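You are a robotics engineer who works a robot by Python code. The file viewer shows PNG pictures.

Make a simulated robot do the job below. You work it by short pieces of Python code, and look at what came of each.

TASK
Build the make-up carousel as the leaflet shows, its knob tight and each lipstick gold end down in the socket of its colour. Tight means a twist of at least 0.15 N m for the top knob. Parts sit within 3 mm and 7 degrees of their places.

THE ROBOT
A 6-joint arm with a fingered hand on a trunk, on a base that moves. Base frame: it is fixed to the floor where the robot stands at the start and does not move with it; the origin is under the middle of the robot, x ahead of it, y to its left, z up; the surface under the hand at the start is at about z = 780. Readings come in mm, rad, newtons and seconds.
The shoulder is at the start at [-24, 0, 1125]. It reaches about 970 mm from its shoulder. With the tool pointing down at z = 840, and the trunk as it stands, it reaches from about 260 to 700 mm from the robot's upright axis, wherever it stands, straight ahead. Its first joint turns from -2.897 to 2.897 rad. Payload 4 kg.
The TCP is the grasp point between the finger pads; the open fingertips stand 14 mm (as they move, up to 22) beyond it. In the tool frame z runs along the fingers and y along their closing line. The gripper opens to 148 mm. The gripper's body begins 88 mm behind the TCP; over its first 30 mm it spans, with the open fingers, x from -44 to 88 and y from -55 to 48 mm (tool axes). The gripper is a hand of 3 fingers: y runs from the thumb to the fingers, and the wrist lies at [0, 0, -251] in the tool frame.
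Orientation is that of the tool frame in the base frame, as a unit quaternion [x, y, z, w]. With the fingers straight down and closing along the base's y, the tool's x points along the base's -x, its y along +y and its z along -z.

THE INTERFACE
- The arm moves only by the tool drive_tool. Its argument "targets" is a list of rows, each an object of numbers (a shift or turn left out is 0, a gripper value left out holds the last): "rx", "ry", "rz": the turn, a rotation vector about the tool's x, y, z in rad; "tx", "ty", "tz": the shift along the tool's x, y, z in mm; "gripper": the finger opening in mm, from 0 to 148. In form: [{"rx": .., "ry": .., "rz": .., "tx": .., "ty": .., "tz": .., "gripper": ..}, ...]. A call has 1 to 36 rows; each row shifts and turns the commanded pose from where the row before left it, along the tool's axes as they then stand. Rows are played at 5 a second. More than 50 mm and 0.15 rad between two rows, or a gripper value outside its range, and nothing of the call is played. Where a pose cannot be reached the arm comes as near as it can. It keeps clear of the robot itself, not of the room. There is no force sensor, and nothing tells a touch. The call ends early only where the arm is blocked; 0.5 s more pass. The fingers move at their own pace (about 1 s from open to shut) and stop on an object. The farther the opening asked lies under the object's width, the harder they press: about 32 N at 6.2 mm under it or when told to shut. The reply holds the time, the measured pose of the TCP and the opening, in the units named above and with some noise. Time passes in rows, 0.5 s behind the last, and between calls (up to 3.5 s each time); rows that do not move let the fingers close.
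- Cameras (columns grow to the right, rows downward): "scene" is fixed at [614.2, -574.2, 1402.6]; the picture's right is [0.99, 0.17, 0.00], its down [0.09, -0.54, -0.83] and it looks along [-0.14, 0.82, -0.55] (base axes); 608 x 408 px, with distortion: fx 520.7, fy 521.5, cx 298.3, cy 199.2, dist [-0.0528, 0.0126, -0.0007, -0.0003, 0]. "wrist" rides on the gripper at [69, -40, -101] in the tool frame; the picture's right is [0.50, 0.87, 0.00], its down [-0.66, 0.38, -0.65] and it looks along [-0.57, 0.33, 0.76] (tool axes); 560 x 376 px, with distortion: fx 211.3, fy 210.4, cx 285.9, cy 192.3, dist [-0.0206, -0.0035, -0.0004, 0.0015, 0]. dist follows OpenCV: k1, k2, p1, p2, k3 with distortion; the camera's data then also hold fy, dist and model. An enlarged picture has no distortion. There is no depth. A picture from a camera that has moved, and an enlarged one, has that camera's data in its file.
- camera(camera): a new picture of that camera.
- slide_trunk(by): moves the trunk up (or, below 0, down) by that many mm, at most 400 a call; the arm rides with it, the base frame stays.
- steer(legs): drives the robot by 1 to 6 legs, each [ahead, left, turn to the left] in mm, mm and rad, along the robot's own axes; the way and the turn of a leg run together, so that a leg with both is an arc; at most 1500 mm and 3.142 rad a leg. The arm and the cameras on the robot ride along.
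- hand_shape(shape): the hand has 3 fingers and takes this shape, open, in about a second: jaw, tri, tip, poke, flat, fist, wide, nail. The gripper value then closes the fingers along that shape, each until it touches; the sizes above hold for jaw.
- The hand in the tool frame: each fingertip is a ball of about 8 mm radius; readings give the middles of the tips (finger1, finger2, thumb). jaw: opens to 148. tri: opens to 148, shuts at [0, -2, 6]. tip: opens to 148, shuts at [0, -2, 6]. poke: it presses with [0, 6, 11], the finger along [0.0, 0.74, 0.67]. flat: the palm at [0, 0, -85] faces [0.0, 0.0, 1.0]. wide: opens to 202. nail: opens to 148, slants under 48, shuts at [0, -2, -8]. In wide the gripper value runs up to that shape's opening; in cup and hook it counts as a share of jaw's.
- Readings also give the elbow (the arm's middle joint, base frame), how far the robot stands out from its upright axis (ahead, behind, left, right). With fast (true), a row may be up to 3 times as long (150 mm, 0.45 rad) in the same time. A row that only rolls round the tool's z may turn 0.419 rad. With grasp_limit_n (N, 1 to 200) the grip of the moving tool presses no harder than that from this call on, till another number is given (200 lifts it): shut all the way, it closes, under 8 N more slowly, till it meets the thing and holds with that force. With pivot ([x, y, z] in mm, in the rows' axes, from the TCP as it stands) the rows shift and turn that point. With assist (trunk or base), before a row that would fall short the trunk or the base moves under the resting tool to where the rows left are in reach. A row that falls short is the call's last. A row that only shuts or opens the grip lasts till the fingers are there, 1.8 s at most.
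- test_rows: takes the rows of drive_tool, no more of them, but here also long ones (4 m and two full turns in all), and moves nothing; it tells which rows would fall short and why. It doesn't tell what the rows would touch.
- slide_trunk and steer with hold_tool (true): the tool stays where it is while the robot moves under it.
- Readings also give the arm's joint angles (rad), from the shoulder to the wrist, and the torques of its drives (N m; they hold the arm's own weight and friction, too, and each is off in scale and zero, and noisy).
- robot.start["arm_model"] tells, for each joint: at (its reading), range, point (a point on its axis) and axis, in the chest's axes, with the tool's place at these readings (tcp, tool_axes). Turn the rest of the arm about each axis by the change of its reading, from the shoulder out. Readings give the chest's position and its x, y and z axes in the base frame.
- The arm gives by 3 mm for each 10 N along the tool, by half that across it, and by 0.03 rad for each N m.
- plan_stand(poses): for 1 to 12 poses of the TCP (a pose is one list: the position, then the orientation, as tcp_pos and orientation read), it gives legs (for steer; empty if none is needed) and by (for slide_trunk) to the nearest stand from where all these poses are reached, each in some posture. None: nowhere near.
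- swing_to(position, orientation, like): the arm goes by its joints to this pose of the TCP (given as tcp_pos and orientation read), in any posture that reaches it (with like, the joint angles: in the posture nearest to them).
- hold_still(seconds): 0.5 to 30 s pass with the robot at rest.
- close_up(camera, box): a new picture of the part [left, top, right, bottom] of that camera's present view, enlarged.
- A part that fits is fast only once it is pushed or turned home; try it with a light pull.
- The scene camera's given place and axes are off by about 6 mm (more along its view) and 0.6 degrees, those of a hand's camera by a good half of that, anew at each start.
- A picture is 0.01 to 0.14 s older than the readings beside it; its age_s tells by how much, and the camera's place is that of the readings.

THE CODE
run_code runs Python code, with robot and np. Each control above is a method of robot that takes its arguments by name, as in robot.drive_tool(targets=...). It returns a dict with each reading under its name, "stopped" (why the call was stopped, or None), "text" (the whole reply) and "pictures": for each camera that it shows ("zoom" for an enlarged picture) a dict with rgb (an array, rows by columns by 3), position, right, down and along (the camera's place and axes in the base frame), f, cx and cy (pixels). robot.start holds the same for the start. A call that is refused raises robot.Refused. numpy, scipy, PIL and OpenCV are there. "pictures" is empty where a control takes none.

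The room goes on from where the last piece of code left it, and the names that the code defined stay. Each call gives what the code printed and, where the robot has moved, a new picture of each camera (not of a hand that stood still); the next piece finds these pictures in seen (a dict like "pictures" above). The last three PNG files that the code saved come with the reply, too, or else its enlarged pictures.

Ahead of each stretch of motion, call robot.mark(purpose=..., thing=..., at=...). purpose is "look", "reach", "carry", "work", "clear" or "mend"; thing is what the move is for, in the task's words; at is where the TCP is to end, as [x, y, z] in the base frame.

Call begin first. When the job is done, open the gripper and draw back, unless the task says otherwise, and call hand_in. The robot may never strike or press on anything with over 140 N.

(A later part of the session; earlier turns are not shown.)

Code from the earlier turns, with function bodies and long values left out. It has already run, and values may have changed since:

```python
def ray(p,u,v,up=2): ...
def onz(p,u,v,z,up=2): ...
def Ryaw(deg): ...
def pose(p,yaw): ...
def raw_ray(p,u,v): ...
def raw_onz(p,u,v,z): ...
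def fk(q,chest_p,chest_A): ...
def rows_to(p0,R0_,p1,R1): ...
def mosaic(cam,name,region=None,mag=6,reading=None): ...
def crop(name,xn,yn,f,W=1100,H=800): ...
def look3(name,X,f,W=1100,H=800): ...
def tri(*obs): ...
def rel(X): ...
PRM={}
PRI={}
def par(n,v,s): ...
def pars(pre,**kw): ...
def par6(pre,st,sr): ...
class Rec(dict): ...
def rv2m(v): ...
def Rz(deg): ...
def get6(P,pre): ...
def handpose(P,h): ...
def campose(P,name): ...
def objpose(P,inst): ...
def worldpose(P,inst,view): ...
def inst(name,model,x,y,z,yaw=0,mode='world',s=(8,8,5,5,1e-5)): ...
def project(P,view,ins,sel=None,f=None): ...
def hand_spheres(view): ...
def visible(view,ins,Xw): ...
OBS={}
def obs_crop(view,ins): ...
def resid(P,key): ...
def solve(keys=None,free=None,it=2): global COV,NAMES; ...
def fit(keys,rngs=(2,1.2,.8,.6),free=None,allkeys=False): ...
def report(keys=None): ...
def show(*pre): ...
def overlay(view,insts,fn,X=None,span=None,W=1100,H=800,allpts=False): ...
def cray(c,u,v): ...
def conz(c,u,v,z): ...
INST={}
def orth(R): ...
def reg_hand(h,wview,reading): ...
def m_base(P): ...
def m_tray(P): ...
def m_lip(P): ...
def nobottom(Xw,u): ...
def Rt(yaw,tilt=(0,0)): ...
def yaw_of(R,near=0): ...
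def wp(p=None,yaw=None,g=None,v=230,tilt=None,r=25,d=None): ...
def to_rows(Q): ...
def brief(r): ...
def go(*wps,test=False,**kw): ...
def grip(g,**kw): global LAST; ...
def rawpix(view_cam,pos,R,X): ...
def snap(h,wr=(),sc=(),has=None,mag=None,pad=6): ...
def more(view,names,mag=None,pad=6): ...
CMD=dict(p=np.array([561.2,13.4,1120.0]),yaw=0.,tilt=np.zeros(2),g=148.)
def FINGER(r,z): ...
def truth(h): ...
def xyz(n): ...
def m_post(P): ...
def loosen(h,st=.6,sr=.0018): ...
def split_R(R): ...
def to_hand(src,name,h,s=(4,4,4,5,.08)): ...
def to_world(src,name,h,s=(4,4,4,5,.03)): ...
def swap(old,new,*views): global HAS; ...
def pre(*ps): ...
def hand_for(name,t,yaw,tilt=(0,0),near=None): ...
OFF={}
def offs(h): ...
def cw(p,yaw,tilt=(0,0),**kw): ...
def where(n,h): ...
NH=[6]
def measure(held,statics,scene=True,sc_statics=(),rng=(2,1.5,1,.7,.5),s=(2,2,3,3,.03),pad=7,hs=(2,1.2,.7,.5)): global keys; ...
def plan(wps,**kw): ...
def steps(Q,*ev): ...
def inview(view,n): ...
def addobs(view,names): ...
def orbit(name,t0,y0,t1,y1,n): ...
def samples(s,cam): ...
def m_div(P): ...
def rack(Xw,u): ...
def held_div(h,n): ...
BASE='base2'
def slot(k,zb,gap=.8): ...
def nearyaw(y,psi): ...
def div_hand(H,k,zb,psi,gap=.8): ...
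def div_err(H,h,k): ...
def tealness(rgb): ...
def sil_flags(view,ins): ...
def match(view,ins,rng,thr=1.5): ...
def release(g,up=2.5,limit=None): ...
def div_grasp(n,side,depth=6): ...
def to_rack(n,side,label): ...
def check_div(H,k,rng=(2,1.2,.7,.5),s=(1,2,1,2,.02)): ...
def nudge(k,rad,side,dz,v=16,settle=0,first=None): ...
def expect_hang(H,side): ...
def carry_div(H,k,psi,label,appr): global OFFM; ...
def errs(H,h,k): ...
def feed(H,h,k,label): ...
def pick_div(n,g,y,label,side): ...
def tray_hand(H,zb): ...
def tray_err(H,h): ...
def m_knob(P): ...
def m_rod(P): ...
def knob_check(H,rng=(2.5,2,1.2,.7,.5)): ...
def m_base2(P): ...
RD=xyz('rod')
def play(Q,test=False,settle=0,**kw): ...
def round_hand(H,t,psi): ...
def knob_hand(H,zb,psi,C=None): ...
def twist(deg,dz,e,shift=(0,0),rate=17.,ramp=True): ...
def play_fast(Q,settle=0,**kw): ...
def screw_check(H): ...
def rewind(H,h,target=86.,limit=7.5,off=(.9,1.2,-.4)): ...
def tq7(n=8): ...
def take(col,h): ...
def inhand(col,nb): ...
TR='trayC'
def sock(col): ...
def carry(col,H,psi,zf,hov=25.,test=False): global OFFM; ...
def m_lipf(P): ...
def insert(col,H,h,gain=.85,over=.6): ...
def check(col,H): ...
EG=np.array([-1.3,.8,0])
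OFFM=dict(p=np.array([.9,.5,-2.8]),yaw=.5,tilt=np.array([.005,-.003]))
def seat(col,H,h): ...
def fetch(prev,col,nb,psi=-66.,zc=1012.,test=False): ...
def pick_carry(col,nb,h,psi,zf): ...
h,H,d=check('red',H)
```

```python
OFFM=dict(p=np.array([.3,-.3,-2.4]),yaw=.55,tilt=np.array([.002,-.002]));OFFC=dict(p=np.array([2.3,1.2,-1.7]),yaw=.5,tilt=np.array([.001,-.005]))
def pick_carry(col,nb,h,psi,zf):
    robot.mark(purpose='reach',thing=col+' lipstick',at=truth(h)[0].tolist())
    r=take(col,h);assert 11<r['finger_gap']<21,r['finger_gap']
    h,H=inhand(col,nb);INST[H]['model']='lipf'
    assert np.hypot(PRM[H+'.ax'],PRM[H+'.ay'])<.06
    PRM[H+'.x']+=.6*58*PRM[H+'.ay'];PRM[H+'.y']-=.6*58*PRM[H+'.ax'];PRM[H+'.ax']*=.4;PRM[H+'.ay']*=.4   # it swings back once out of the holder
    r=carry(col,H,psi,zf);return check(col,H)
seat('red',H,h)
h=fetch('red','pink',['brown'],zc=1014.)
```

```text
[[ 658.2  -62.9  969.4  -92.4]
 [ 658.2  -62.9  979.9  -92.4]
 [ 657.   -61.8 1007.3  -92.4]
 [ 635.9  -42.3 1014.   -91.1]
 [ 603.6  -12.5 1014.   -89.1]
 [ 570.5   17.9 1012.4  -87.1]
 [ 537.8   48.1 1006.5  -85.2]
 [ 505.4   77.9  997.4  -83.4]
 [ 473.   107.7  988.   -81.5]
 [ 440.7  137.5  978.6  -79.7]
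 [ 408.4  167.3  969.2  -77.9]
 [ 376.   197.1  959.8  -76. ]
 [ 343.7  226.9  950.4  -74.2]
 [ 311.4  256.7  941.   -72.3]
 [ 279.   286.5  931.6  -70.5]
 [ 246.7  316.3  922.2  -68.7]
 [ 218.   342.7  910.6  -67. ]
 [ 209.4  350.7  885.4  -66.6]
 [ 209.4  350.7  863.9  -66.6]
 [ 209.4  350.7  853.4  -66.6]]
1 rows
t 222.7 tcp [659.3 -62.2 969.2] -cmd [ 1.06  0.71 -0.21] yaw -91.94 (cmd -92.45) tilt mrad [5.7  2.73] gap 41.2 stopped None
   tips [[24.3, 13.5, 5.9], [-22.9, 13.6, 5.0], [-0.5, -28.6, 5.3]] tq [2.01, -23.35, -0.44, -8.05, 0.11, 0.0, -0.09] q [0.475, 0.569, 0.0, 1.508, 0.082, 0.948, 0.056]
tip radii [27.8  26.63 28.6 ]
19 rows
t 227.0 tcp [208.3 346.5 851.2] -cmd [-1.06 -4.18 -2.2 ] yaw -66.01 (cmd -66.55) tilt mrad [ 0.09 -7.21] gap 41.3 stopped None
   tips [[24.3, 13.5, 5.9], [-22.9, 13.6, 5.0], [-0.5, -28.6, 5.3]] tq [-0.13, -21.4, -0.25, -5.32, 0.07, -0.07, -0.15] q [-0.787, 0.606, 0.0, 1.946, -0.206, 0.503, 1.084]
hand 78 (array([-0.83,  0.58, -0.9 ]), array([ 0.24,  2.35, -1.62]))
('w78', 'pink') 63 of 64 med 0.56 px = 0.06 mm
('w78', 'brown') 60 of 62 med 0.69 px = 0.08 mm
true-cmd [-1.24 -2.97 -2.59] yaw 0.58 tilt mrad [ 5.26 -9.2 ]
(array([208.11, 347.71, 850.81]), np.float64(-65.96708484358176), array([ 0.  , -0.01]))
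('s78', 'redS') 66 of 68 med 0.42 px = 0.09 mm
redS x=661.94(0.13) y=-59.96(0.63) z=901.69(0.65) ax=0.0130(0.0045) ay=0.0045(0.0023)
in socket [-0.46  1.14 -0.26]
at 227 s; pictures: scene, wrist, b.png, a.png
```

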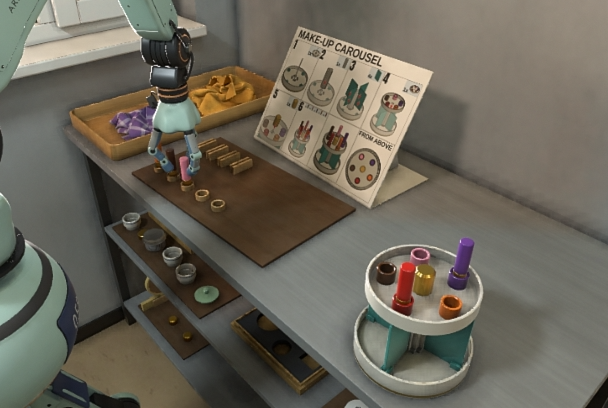

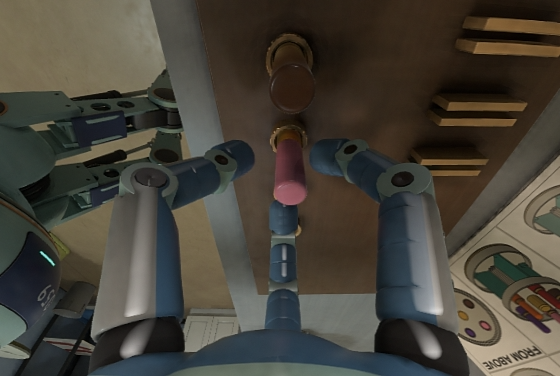

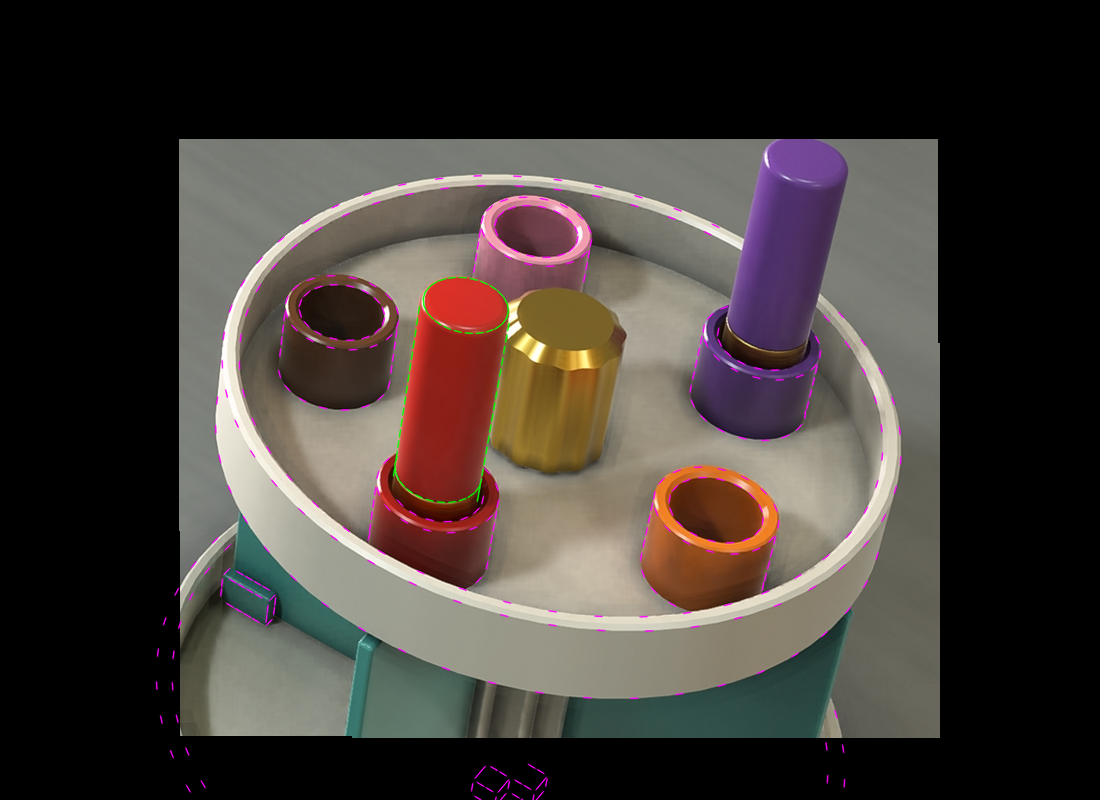

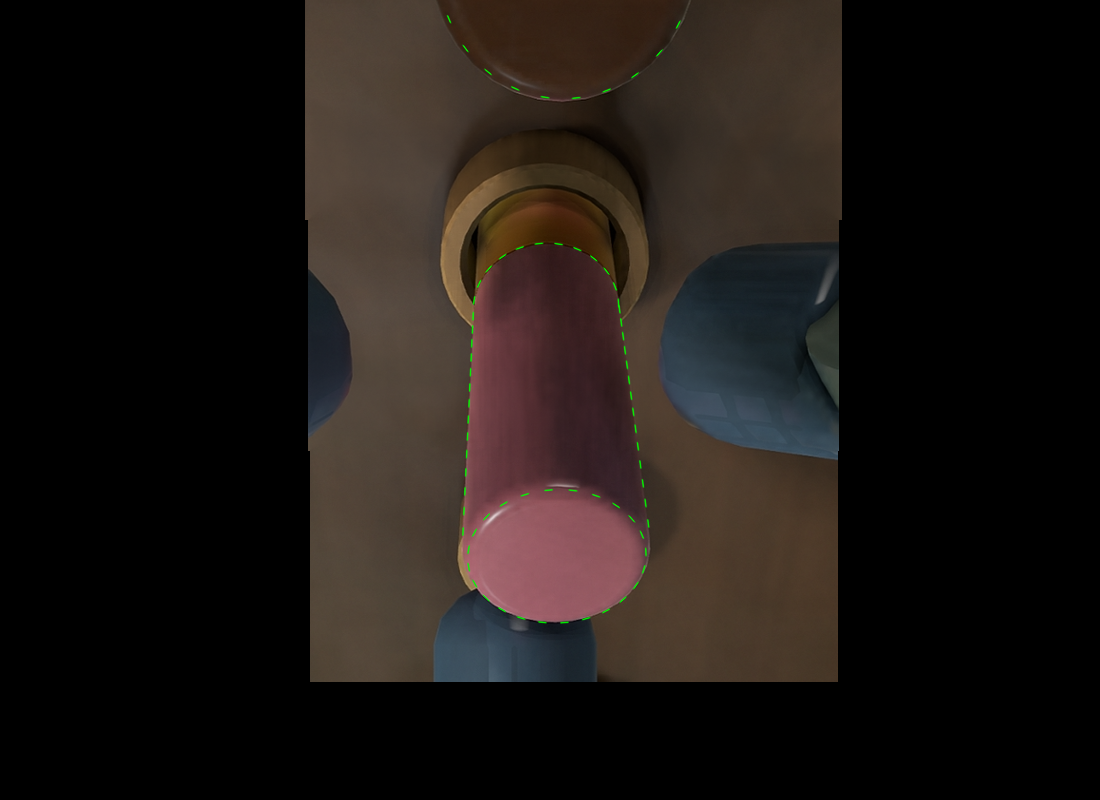

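```python
h,H,d=pick_carry('pink',['brown'],h,-116.,950)
```

```text
off centre [1.54 2.67 0.  ]
3 rows
t 229.0 tcp [209.2 350.8 849.7] -cmd [-1.31 -1.88 -3.7 ] yaw -66.01 (cmd -66.55) tilt mrad [ 0.09 -7.21] gap 19.0 stopped None
   tips [[11.1, 6.4, 5.7], [-13.7, 7.9, 4.9], [0.1, -16.3, 5.2]] tq [-0.34, -21.02, -0.31, -5.71, 0.11, 0.0, -0.11] q [-0.785, 0.613, 0.0, 1.934, -0.204, 0.506, 1.082]
hand 79 (array([ 0.63, -0.54, -1.04]), array([ 0.72,  1.03, -1.08]))
('w79', 'brown') 61 of 62 med 0.53 px = 0.06 mm
('w79', 'pink@79') 26 of 40 med 0.83 px = 0.09 mm
('s79', 'pink@79') 36 of 51 med 0.76 px = 0.27 mm
pink@79 x=2.13(0.11) y=-0.91(0.09) z=-63.29(0.10) ax=-0.0138(0.0019) ay=-0.0433(0.0020)
pink@79 at [209.74 348.31 785.74] yaw -0.01 tilt mrad [-43.66 -11.1 ]
true-cmd [-1.2  -2.14 -4.36] yaw 0.48 tilt mrad [ 3.54 -8.17]
[[ 210.5  352.7  853.4  -66.6]
 [ 210.5  352.7  863.4  -66.6]
 [ 210.6  352.6  886.1  -66.6]
 [ 225.7  342.4  906.3  -68.7]
 [ 257.6  320.9  916.7  -73.3]
 [ 292.6  297.2  928.1  -78.3]
 [ 327.6  273.5  939.5  -83.3]
 [ 362.6  249.9  950.9  -88.3]
 [ 397.6  226.2  962.3  -93.3]
 [ 432.6  202.5  973.7  -98.3]
 [ 467.6  178.8  985.1 -103.3]
 [ 502.6  155.2  996.4 -108.3]
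 [ 537.4  131.7 1006.6 -112.8]
 [ 571.3  108.9 1012.7 -115.5]
 [ 603.9   87.1 1014.9 -116.5]
 [ 635.5   65.9 1015.  -116.5]
 [ 666.7   45.1 1015.  -116.5]
 [ 684.    33.5 1001.9 -116.5]
 [ 684.4   33.3  991.9 -116.5]]
19 rows
t 233.0 tcp [685.1  35.6 991.9] -cmd [ 0.74  2.34 -0.01] yaw -115.73 (cmd -116.50) tilt mrad [ 16.78 -15.43] gap 19.0 stopped None
   tips [[11.1, 6.4, 5.7], [-13.7, 7.9, 4.9], [0.1, -16.3, 5.2]] tq [1.37, -25.27, -0.39, -8.35, 0.04, -0.05, -0.06] q [0.319, 0.621, 0.0, 1.319, 0.063, 1.058, 0.641]
hand 80 (array([-0.43, -1.47,  0.33]), array([-2.04,  1.26,  1.61]))
pink@80 at [686.26  34.64 928.47] yaw -49.62 tilt mrad [ 13.12 -45.11]
pink@80 x=0.65(0.06) y=0.06(0.04) z=-62.95(0.12) ax=0.0284(0.0009) ay=0.0111(0.0013)
('w80', 'trayC') 158 of 160 med 0.38 px = 0.07 mm
('w80', 'pink@80') 63 of 69 med 0.56 px = 0.07 mm
('s80', 'pink@80') 65 of 66 med 0.47 px = 0.11 mm
true-cmd [ 1.21  1.02 -0.49] yaw 0.82 tilt mrad [ 3.26 -7.09]
foot - socket [-0.53 -0.28 26.56]
at 233 s; pictures: scene, wrist, a.png, b.png
```

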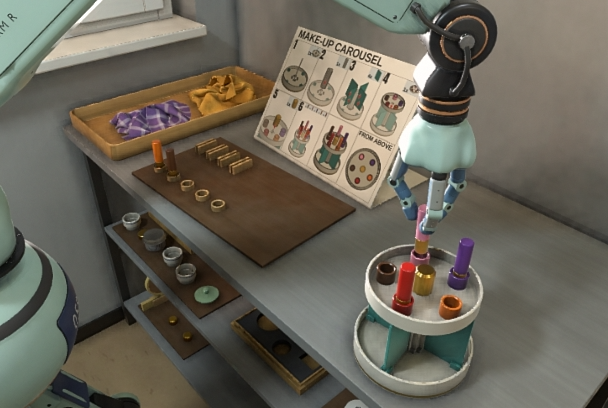

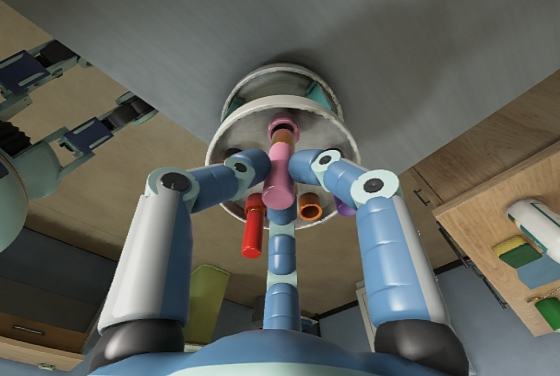

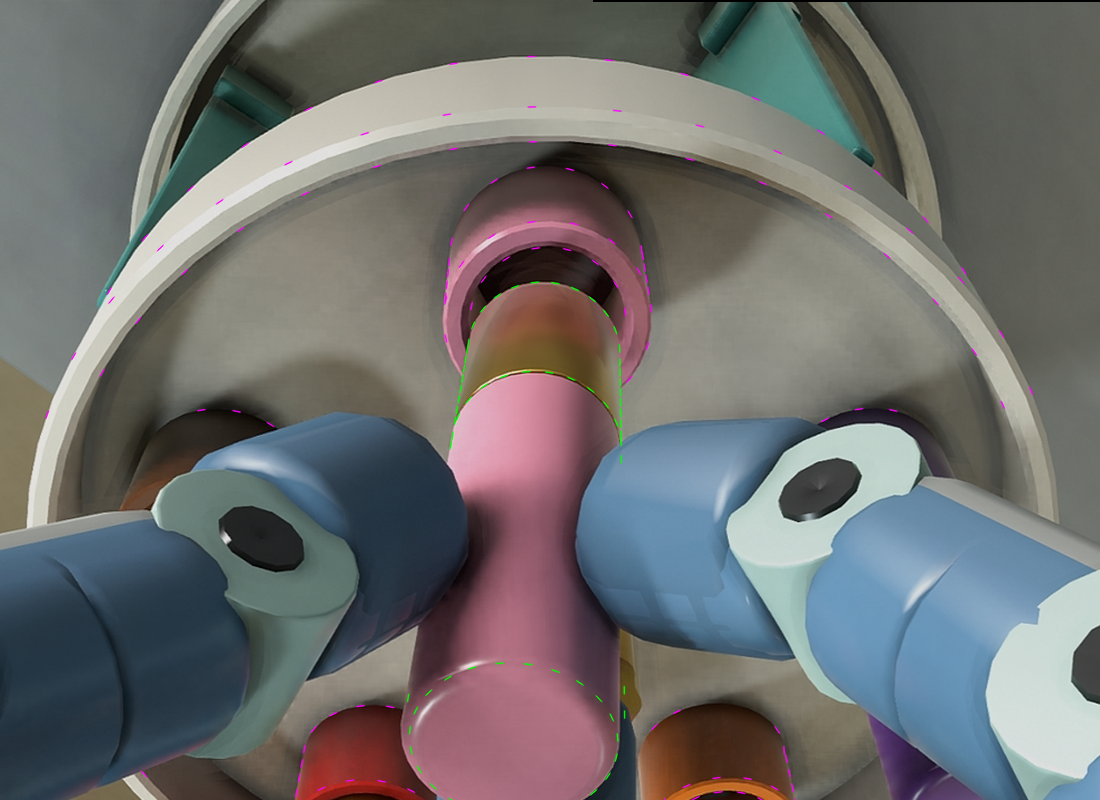

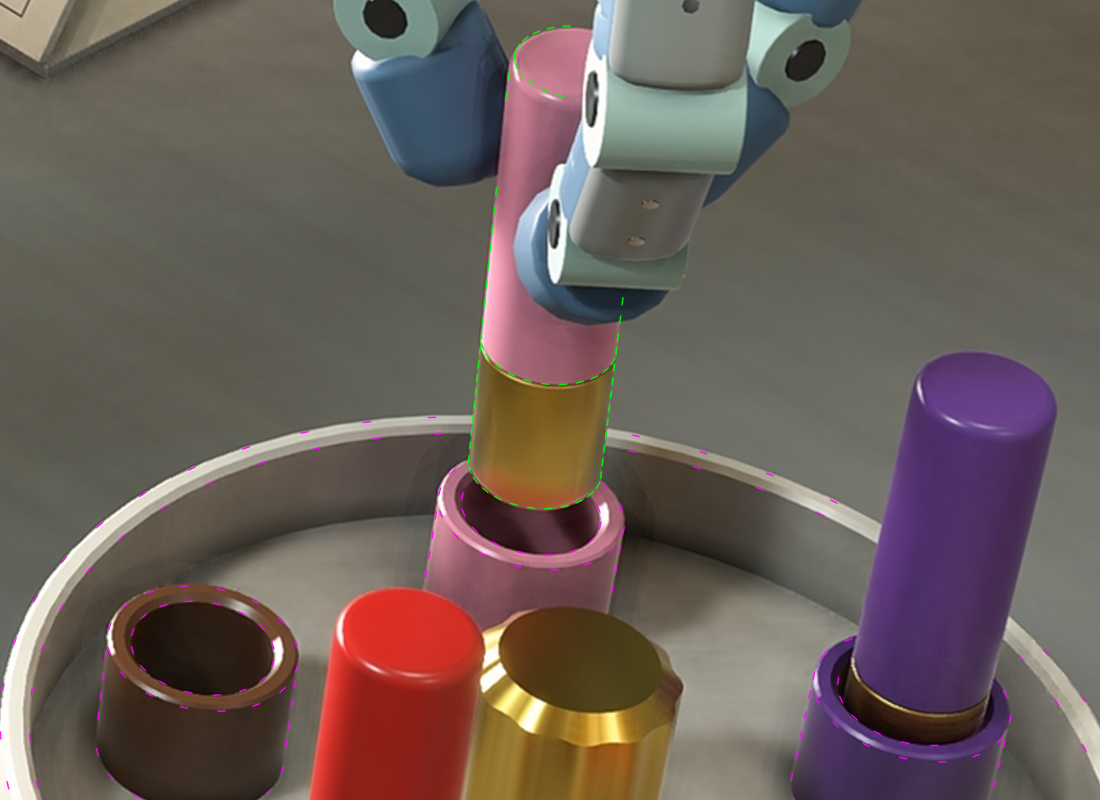

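```python
kh=[('w'+h,H),('s'+h,H)]
PRI[H+'.ax']=(0,.1);PRI[H+'.ay']=(0,.1)
fit(kh,(2.5,2,1.5,1,.7,.5),free=pre(H));report(kh);show(H);where(H,h)
r=insert('pink',H,h,gain=.9);h,H,d=check('pink',H)
```

```text
('w80', 'pink@80') 67 of 69 med 0.50 px = 0.06 mm
('s80', 'pink@80') 64 of 66 med 0.61 px = 0.14 mm
pink@80 x=0.64(0.05) y=0.14(0.04) z=-63.03(0.06) ax=0.0316(0.0009) ay=0.0193(0.0012)
pink@80 at [686.34  34.62 928.4 ] yaw -49.62 tilt mrad [ 19.13 -51.49]
correction [3.33 1.35] [-17.22  46.34]
6 rows
t 234.5 tcp [688.7  36.5 965.3] -cmd [1.01 1.89 0.47] yaw -116.24 (cmd -116.50) tilt mrad [ 0.91 28.83] gap 19.0 stopped None
   tips [[11.1, 6.4, 5.7], [-13.7, 7.9, 4.9], [0.1, -16.3, 5.2]] tq [1.66, -24.26, -0.38, -8.31, 0.15, -0.07, -0.08] q [0.312, 0.696, 0.0, 1.26, 0.054, 1.086, 0.66]
hand 81 (array([-0.67, -0.62, -0.29]), array([ 0.17, -1.72,  1.15]))
pink@81 at [687.37  35.   901.77] yaw -50.08 tilt mrad [-2.47  1.45]
pink@81 x=1.63(0.09) y=-0.21(0.07) z=-63.09(0.11) ax=0.0240(0.0014) ay=0.0088(0.0019)
('w81', 'trayC') 142 of 144 med 0.52 px = 0.08 mm
('w81', 'pink@81') 41 of 45 med 0.47 px = 0.06 mm
('s81', 'pink@81') 39 of 41 med 0.43 px = 0.10 mm
true-cmd [ 2.27  1.74 -0.02] yaw 0.35 tilt mrad [  5.31 -11.91]
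foot - socket [ 0.57  0.09 -0.14]
at 234 s; pictures: scene, wrist, a.png, b.png
```

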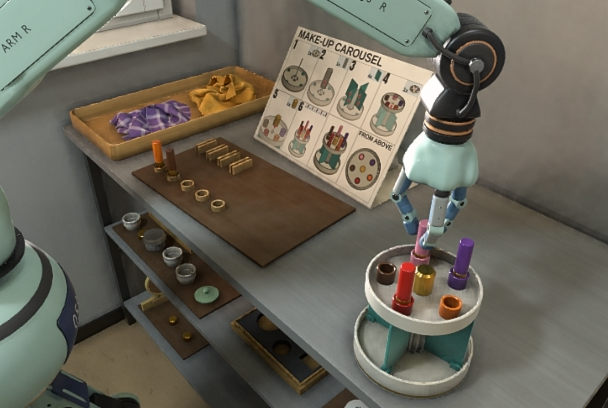

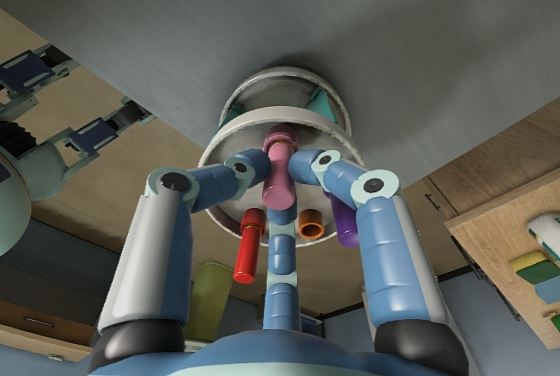

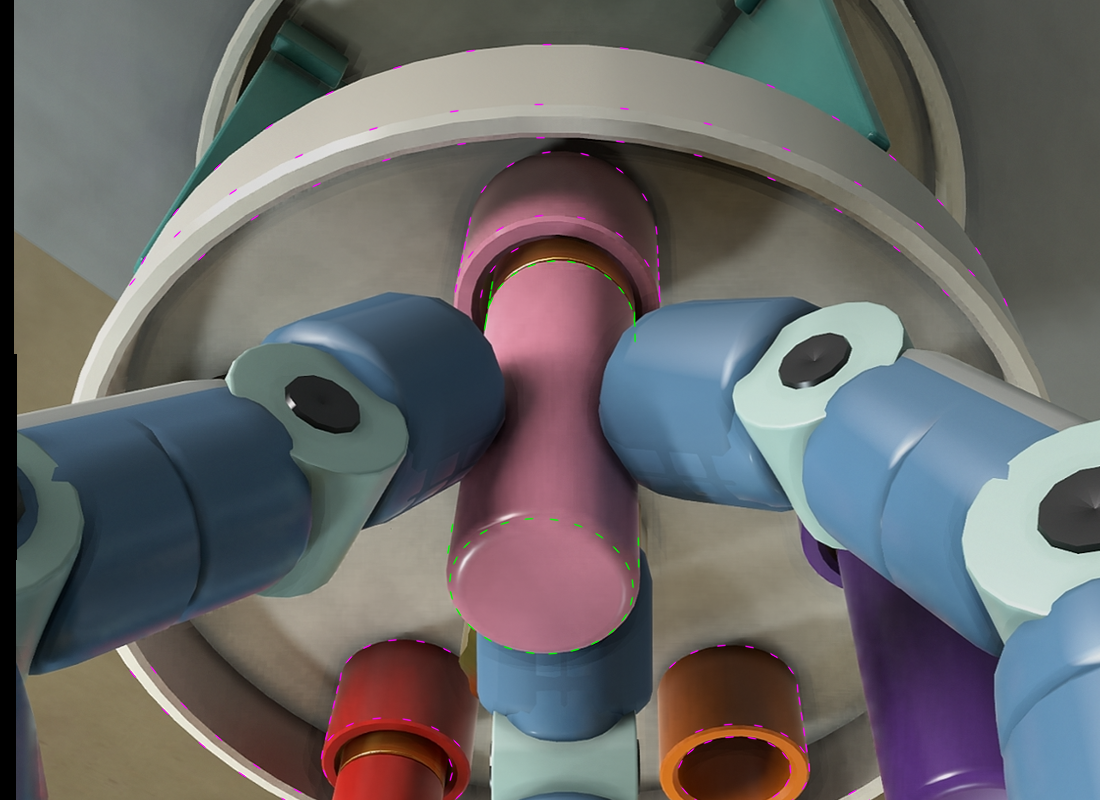

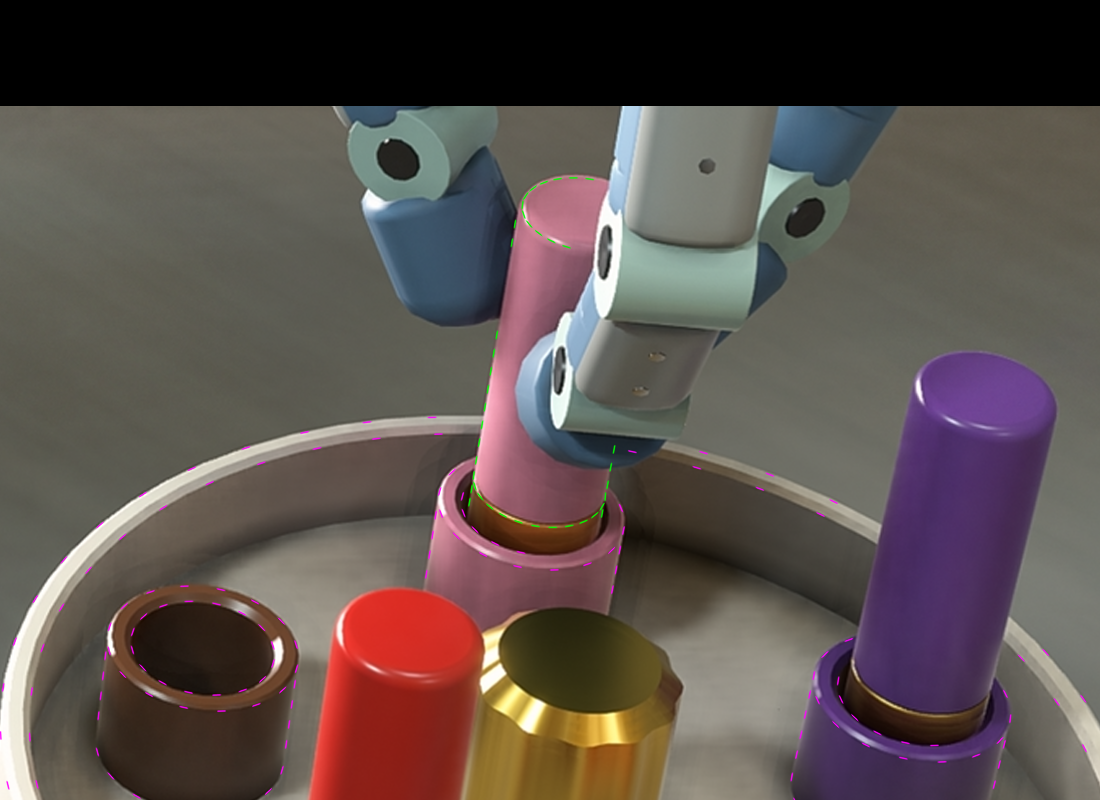

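```python
EG=np.array([-.6,.4,0]);OFFM=dict(p=np.array([-.7,-1.7,-2.6]),yaw=.55,tilt=np.array([.003,-.005]))
seat('pink',H,h)
h=fetch('pink','brown',['orange'],zc=1012.)
```

```text
[[ 687.7   34.6  964.8 -116.5]
 [ 687.7   34.6  974.8 -116.5]
 [ 687.4   34.8 1001.4 -116.5]
 [ 667.5   48.1 1012.  -114.4]
 [ 633.1   71.1 1012.  -110.9]
 [ 596.7   95.4 1011.1 -107.2]
 [ 560.5  119.6 1006.7 -103.6]
 [ 524.8  143.6  998.7 -100.2]
 [ 489.2  167.6  990.1  -96.9]
 [ 453.5  191.5  981.4  -93.6]
 [ 417.9  215.5  972.8  -90.2]
 [ 382.3  239.4  964.1  -86.9]
 [ 346.7  263.4  955.5  -83.5]
 [ 311.1  287.3  946.9  -80.2]
 [ 275.5  311.3  938.2  -76.9]
 [ 239.8  335.2  929.6  -73.5]
 [ 204.2  359.2  920.9  -70.2]
 [ 173.7  379.7  908.9  -67.3]
 [ 165.7  385.1  884.5  -66.6]
 [ 165.7  385.1  863.6  -66.6]
 [ 165.7  385.1  853.6  -66.6]]
1 rows
t 235.4 tcp [689.3  38.2 964.4] -cmd [ 1.61  3.59 -0.43] yaw -116.24 (cmd -116.50) tilt mrad [ 0.91 28.83] gap 40.1 stopped None
   tips [[23.0, 13.0, 4.9], [-23.1, 13.2, 5.2], [-0.3, -27.3, 4.7]] tq [1.9, -25.7, -0.4, -8.35, 0.13, 0.01, -0.08] q [0.312, 0.698, 0.0, 1.262, 0.054, 1.084, 0.66]
tip radii [26.42 26.61 27.3 ]
20 rows
t 239.8 tcp [164.9 383.8 847.5] -cmd [-0.81 -1.3  -6.1 ] yaw -66.08 (cmd -66.55) tilt mrad [ 0.59 -2.77] gap 38.3 stopped None
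   tips [[24.1, 14.2, 5.6], [-24.4, 14.4, 6.9], [0.2, -27.4, 5.8]] tq [-0.41, -22.59, -0.25, -5.83, 0.11, -0.05, -0.12] q [-0.887, 0.663, 0.0, 1.845, -0.202, 0.559, 1.175]
hand 82 (array([ 1.25, -0.68,  1.52]), array([-0.27, -0.86,  1.67]))
('w82', 'brown') 64 of 64 med 0.64 px = 0.07 mm
('w82', 'orange') 59 of 62 med 0.39 px = 0.04 mm
true-cmd [-0.56 -1.25 -4.37] yaw 0.52 tilt mrad [  1.8  -12.05]
(array([165.15, 383.85, 849.23]), np.float64(-66.0349945004461), array([-0.  , -0.01]))
('s82', 'pinkS') 65 of 68 med 0.40 px = 0.09 mm
pinkS x=687.24(0.15) y=35.30(0.71) z=902.19(0.62) ax=0.0028(0.0072) ay=0.0017(0.0026)
in socket [0.45 0.39 0.27]
at 240 s; pictures: scene, wrist, b.png, a.png
```

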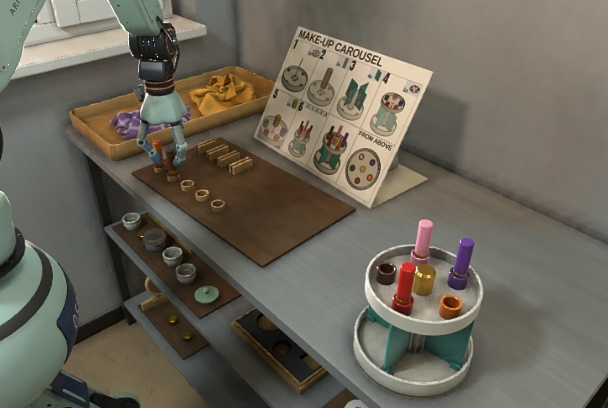

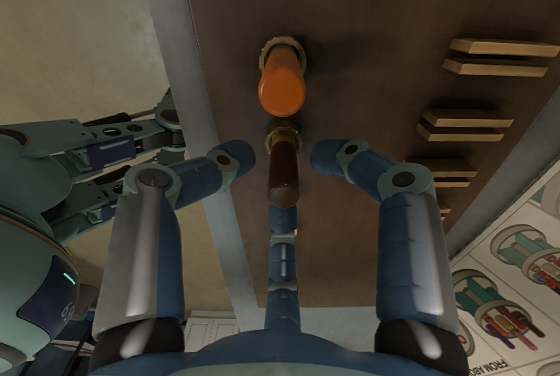

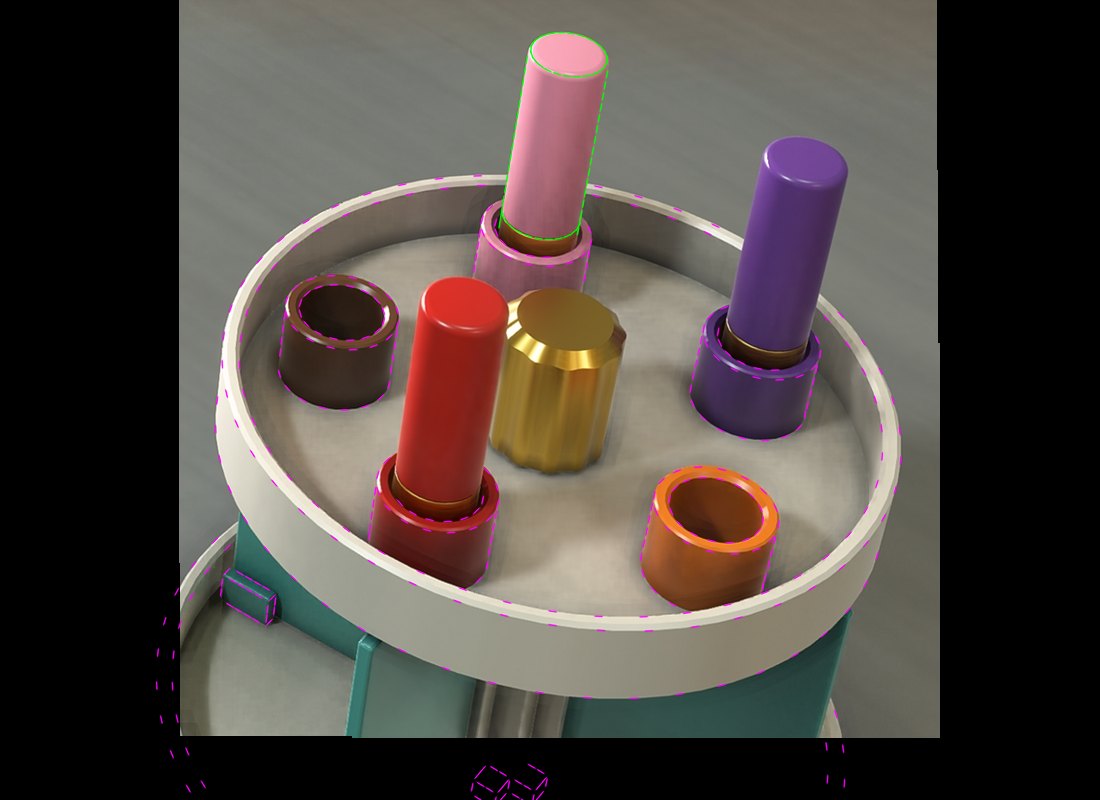

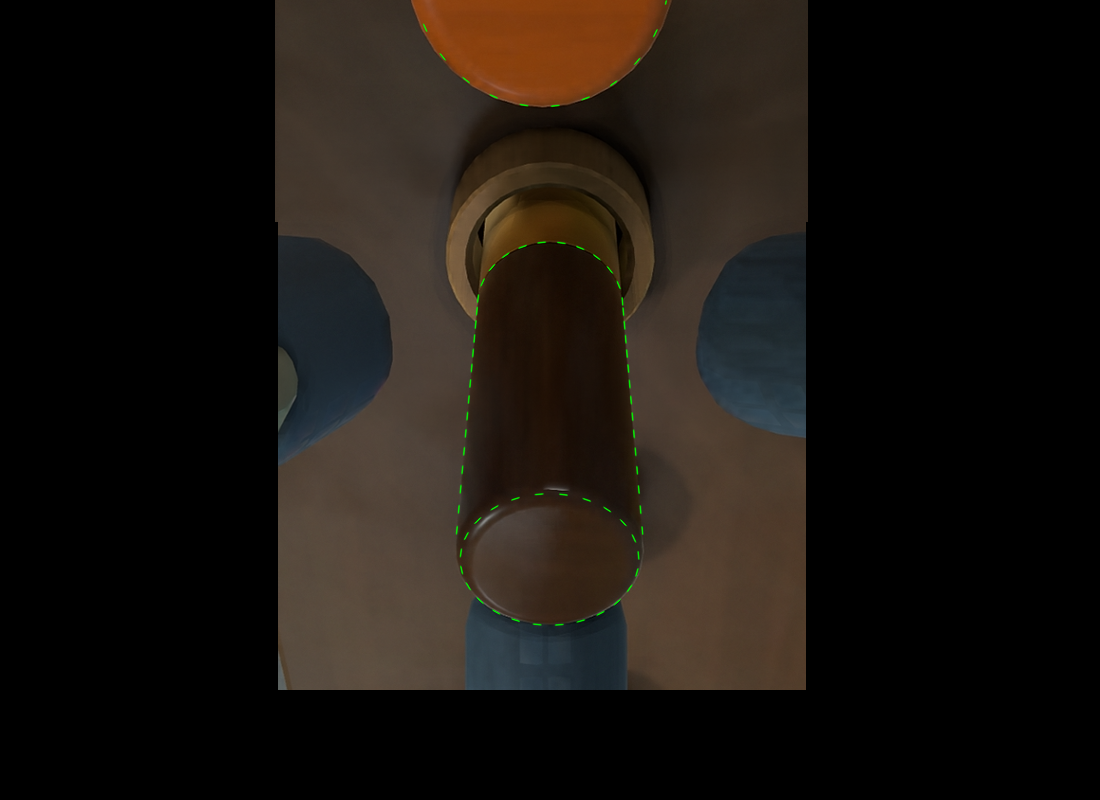

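```python
OFFC=dict(p=np.array([2.1,1.2,-1.3]),yaw=.5,tilt=np.array([.002,-.006]))
def refit(H,h,col):
    kh=[k for k in [('w'+h,H),('s'+h,H)] if k in OBS];PRI[H+'.ax']=(0,.1);PRI[H+'.ay']=(0,.1)
    fit(kh,(2.5,2,1.5,1,.7,.5),free=pre(H));report(kh);show(H);t,_,_=where(H,h);S=sock(col);print('foot - socket',t-S)
    overlay('w'+h,[H,TR],'a.png',X=S+[0,0,55],span=130);overlay('s'+h,[H,TR],'b.png',X=S+[0,0,50],span=160)
h,H,d=pick_carry('brown',['orange'],h,-44.,950);refit(H,h,'brown')
```

```text
off centre [-0.14 -0.45  0.  ]
2 rows
t 241.4 tcp [165.  383.6 847.8] -cmd [-0.71 -1.5  -5.8 ] yaw -66.08 (cmd -66.55) tilt mrad [ 2.26 -3.86] gap 14.5 stopped None
   tips [[13.3, 9.0, 6.0], [-11.8, 6.4, 6.9], [-0.3, -15.4, 6.2]] tq [-0.79, -22.14, -0.3, -6.14, 0.1, 0.01, -0.11] q [-0.887, 0.661, 0.0, 1.847, -0.202, 0.557, 1.175]
hand 83 (array([ 1.28, -0.67,  1.49]), array([-1.05,  0.02,  1.86]))
('w83', 'orange') 60 of 62 med 0.40 px = 0.04 mm
('w83', 'brown@83') 42 of 44 med 0.67 px = 0.07 mm
('s83', 'brown@83') 46 of 47 med 0.64 px = 0.24 mm
brown@83 x=-0.14(0.09) y=-0.38(0.08) z=-63.05(0.07) ax=0.0035(0.0015) ay=-0.0241(0.0017)
brown@83 at [165.2  383.76 785.61] yaw -0.00 tilt mrad [-18.36 -16.71]
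true-cmd [-0.34 -1.45 -4.94] yaw 0.58 tilt mrad [ 5.18 -8.69]
[[ 165.7  385.1  853.6  -66.6]
 [ 165.7  385.1  863.5  -66.6]
 [ 165.8  385.   886.1  -66.5]
 [ 179.8  373.4  906.1  -65.7]
 [ 209.5  348.8  915.4  -63.9]
 [ 242.1  321.8  925.7  -61.8]
 [ 274.8  294.8  936.   -59.8]
 [ 307.4  267.7  946.3  -57.8]
 [ 340.1  240.7  956.6  -55.8]
 [ 372.7  213.7  966.9  -53.8]
 [ 405.3  186.6  977.2  -51.8]
 [ 438.   159.6  987.5  -49.8]
 [ 470.6  132.5  997.8  -47.7]
 [ 503.   105.7 1006.9  -46. ]
 [ 534.4   79.8 1012.3  -44.9]
 [ 564.6   55.  1014.3  -44.5]
 [ 594.    30.9 1014.3  -44.5]
 [ 622.8    7.3 1014.3  -44.5]
 [ 638.9   -5.9 1001.2  -44.5]
 [ 639.2   -6.1  991.3  -44.5]]
20 rows
t 245.6 tcp [639.   -5.7 991.2] -cmd [-0.17  0.41 -0.11] yaw -44.31 (cmd -44.50) tilt mrad [3.77 9.26] gap 15.1 stopped None
   tips [[13.3, 9.0, 6.0], [-12.1, 7.0, 6.3], [-0.1, -13.8, 5.1]] tq [1.49, -22.54, -0.33, -8.3, -0.01, 0.02, -0.04] q [0.368, 0.508, 0.0, 1.539, 0.065, 0.979, -0.663]
hand 84 (array([0.44, 1.07, 0.28]), array([ 1.43, -1.28,  2.45]))
brown@84 at [638.93  -3.62 927.48] yaw 21.77 tilt mrad [-4.79  5.26]
brown@84 x=-1.03(0.05) y=-0.30(0.04) z=-62.78(0.09) ax=-0.0053(0.0009) ay=-0.0094(0.0011)
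('w84', 'trayC') 157 of 162 med 0.42 px = 0.07 mm
('w84', 'brown@84') 68 of 71 med 0.39 px = 0.05 mm
('s84', 'brown@84') 75 of 79 med 0.50 px = 0.11 mm
true-cmd [ 1.23  1.63 -1.06] yaw 0.29 tilt mrad [ 1.9  -5.59]
foot - socket [-0.79  0.61 25.51]
('w84', 'brown@84') 66 of 70 med 0.47 px = 0.06 mm
('s84', 'brown@84') 74 of 79 med 0.44 px = 0.10 mm
brown@84 x=-1.02(0.04) y=-0.30(0.04) z=-62.79(0.05) ax=-0.0057(0.0009) ay=-0.0104(0.0010)
brown@84 at [638.94  -3.63 927.47] yaw 21.77 tilt mrad [-5.75  4.87]
foot - socket [-0.78  0.6  25.5 ]
at 246 s; pictures: scene, wrist, a.png, b.png
```

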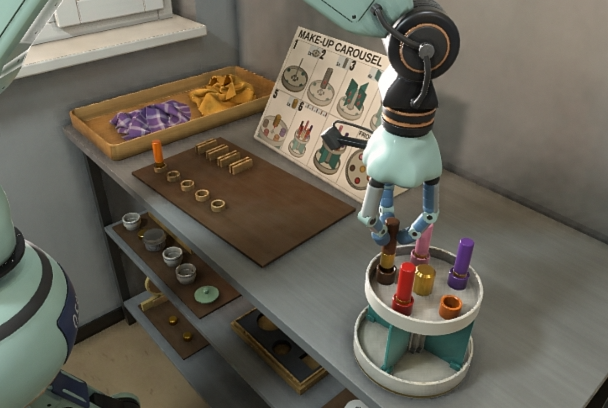

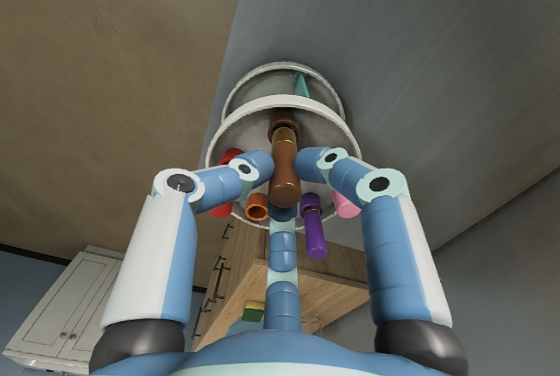

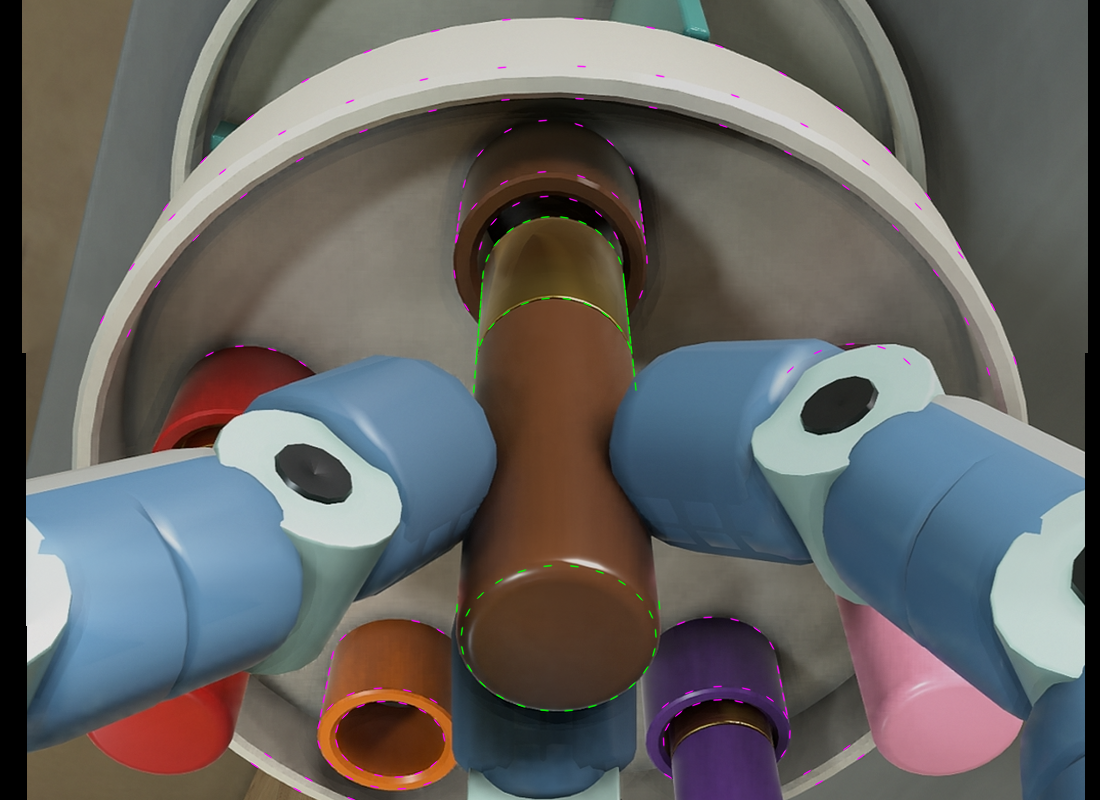

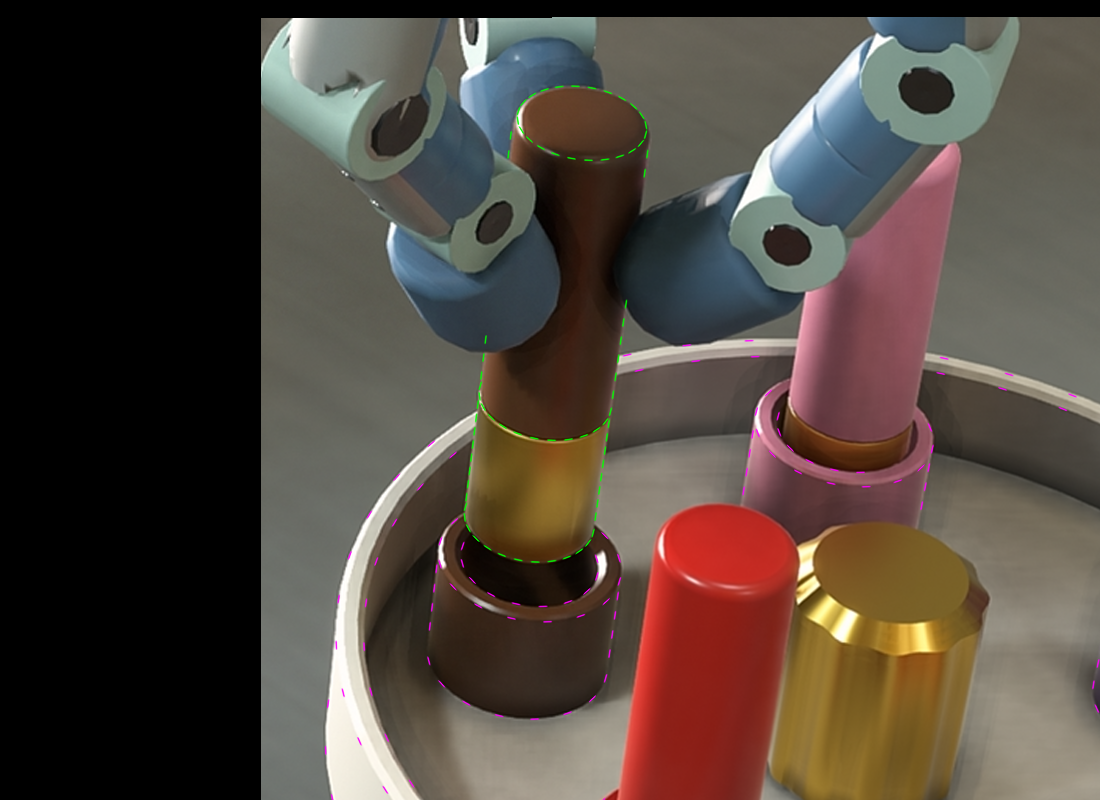

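```python
r=insert('brown',H,h,gain=.8);h,H,d=check('brown',H)
```

```text
correction [ 0.38 -0.77] [ 4.6  -3.89]
6 rows
t 247.2 tcp [639.4  -6.  963.7] -cmd [-0.15  0.88 -1.5 ] yaw -44.16 (cmd -44.50) tilt mrad [11.52  1.8 ] gap 15.2 stopped None
   tips [[13.3, 9.0, 6.0], [-12.1, 7.0, 6.3], [-0.1, -13.8, 5.1]] tq [1.5, -20.54, -0.37, -7.49, 0.02, 0.06, -0.06] q [0.372, 0.538, 0.0, 1.569, 0.075, 0.911, -0.675]
hand 85 (array([ 0.55, -0.24, -0.29]), array([-0.51, -0.82, -0.13]))
brown@85 at [638.91  -4.77 901.81] yaw 21.70 tilt mrad [3.51 8.51]
brown@85 x=-1.66(0.08) y=-0.68(0.07) z=-62.45(0.09) ax=-0.0115(0.0012) ay=0.0007(0.0015)
('w85', 'trayC') 143 of 146 med 0.44 px = 0.07 mm
('w85', 'brown@85') 43 of 47 med 0.46 px = 0.06 mm
('s85', 'brown@85') 49 of 52 med 0.57 px = 0.13 mm
true-cmd [ 1.03  0.72 -0.96] yaw 0.22 tilt mrad [  3.06 -10.03]
foot - socket [-0.81 -0.54 -0.16]
at 247 s; pictures: scene, wrist, a.png, b.png
```

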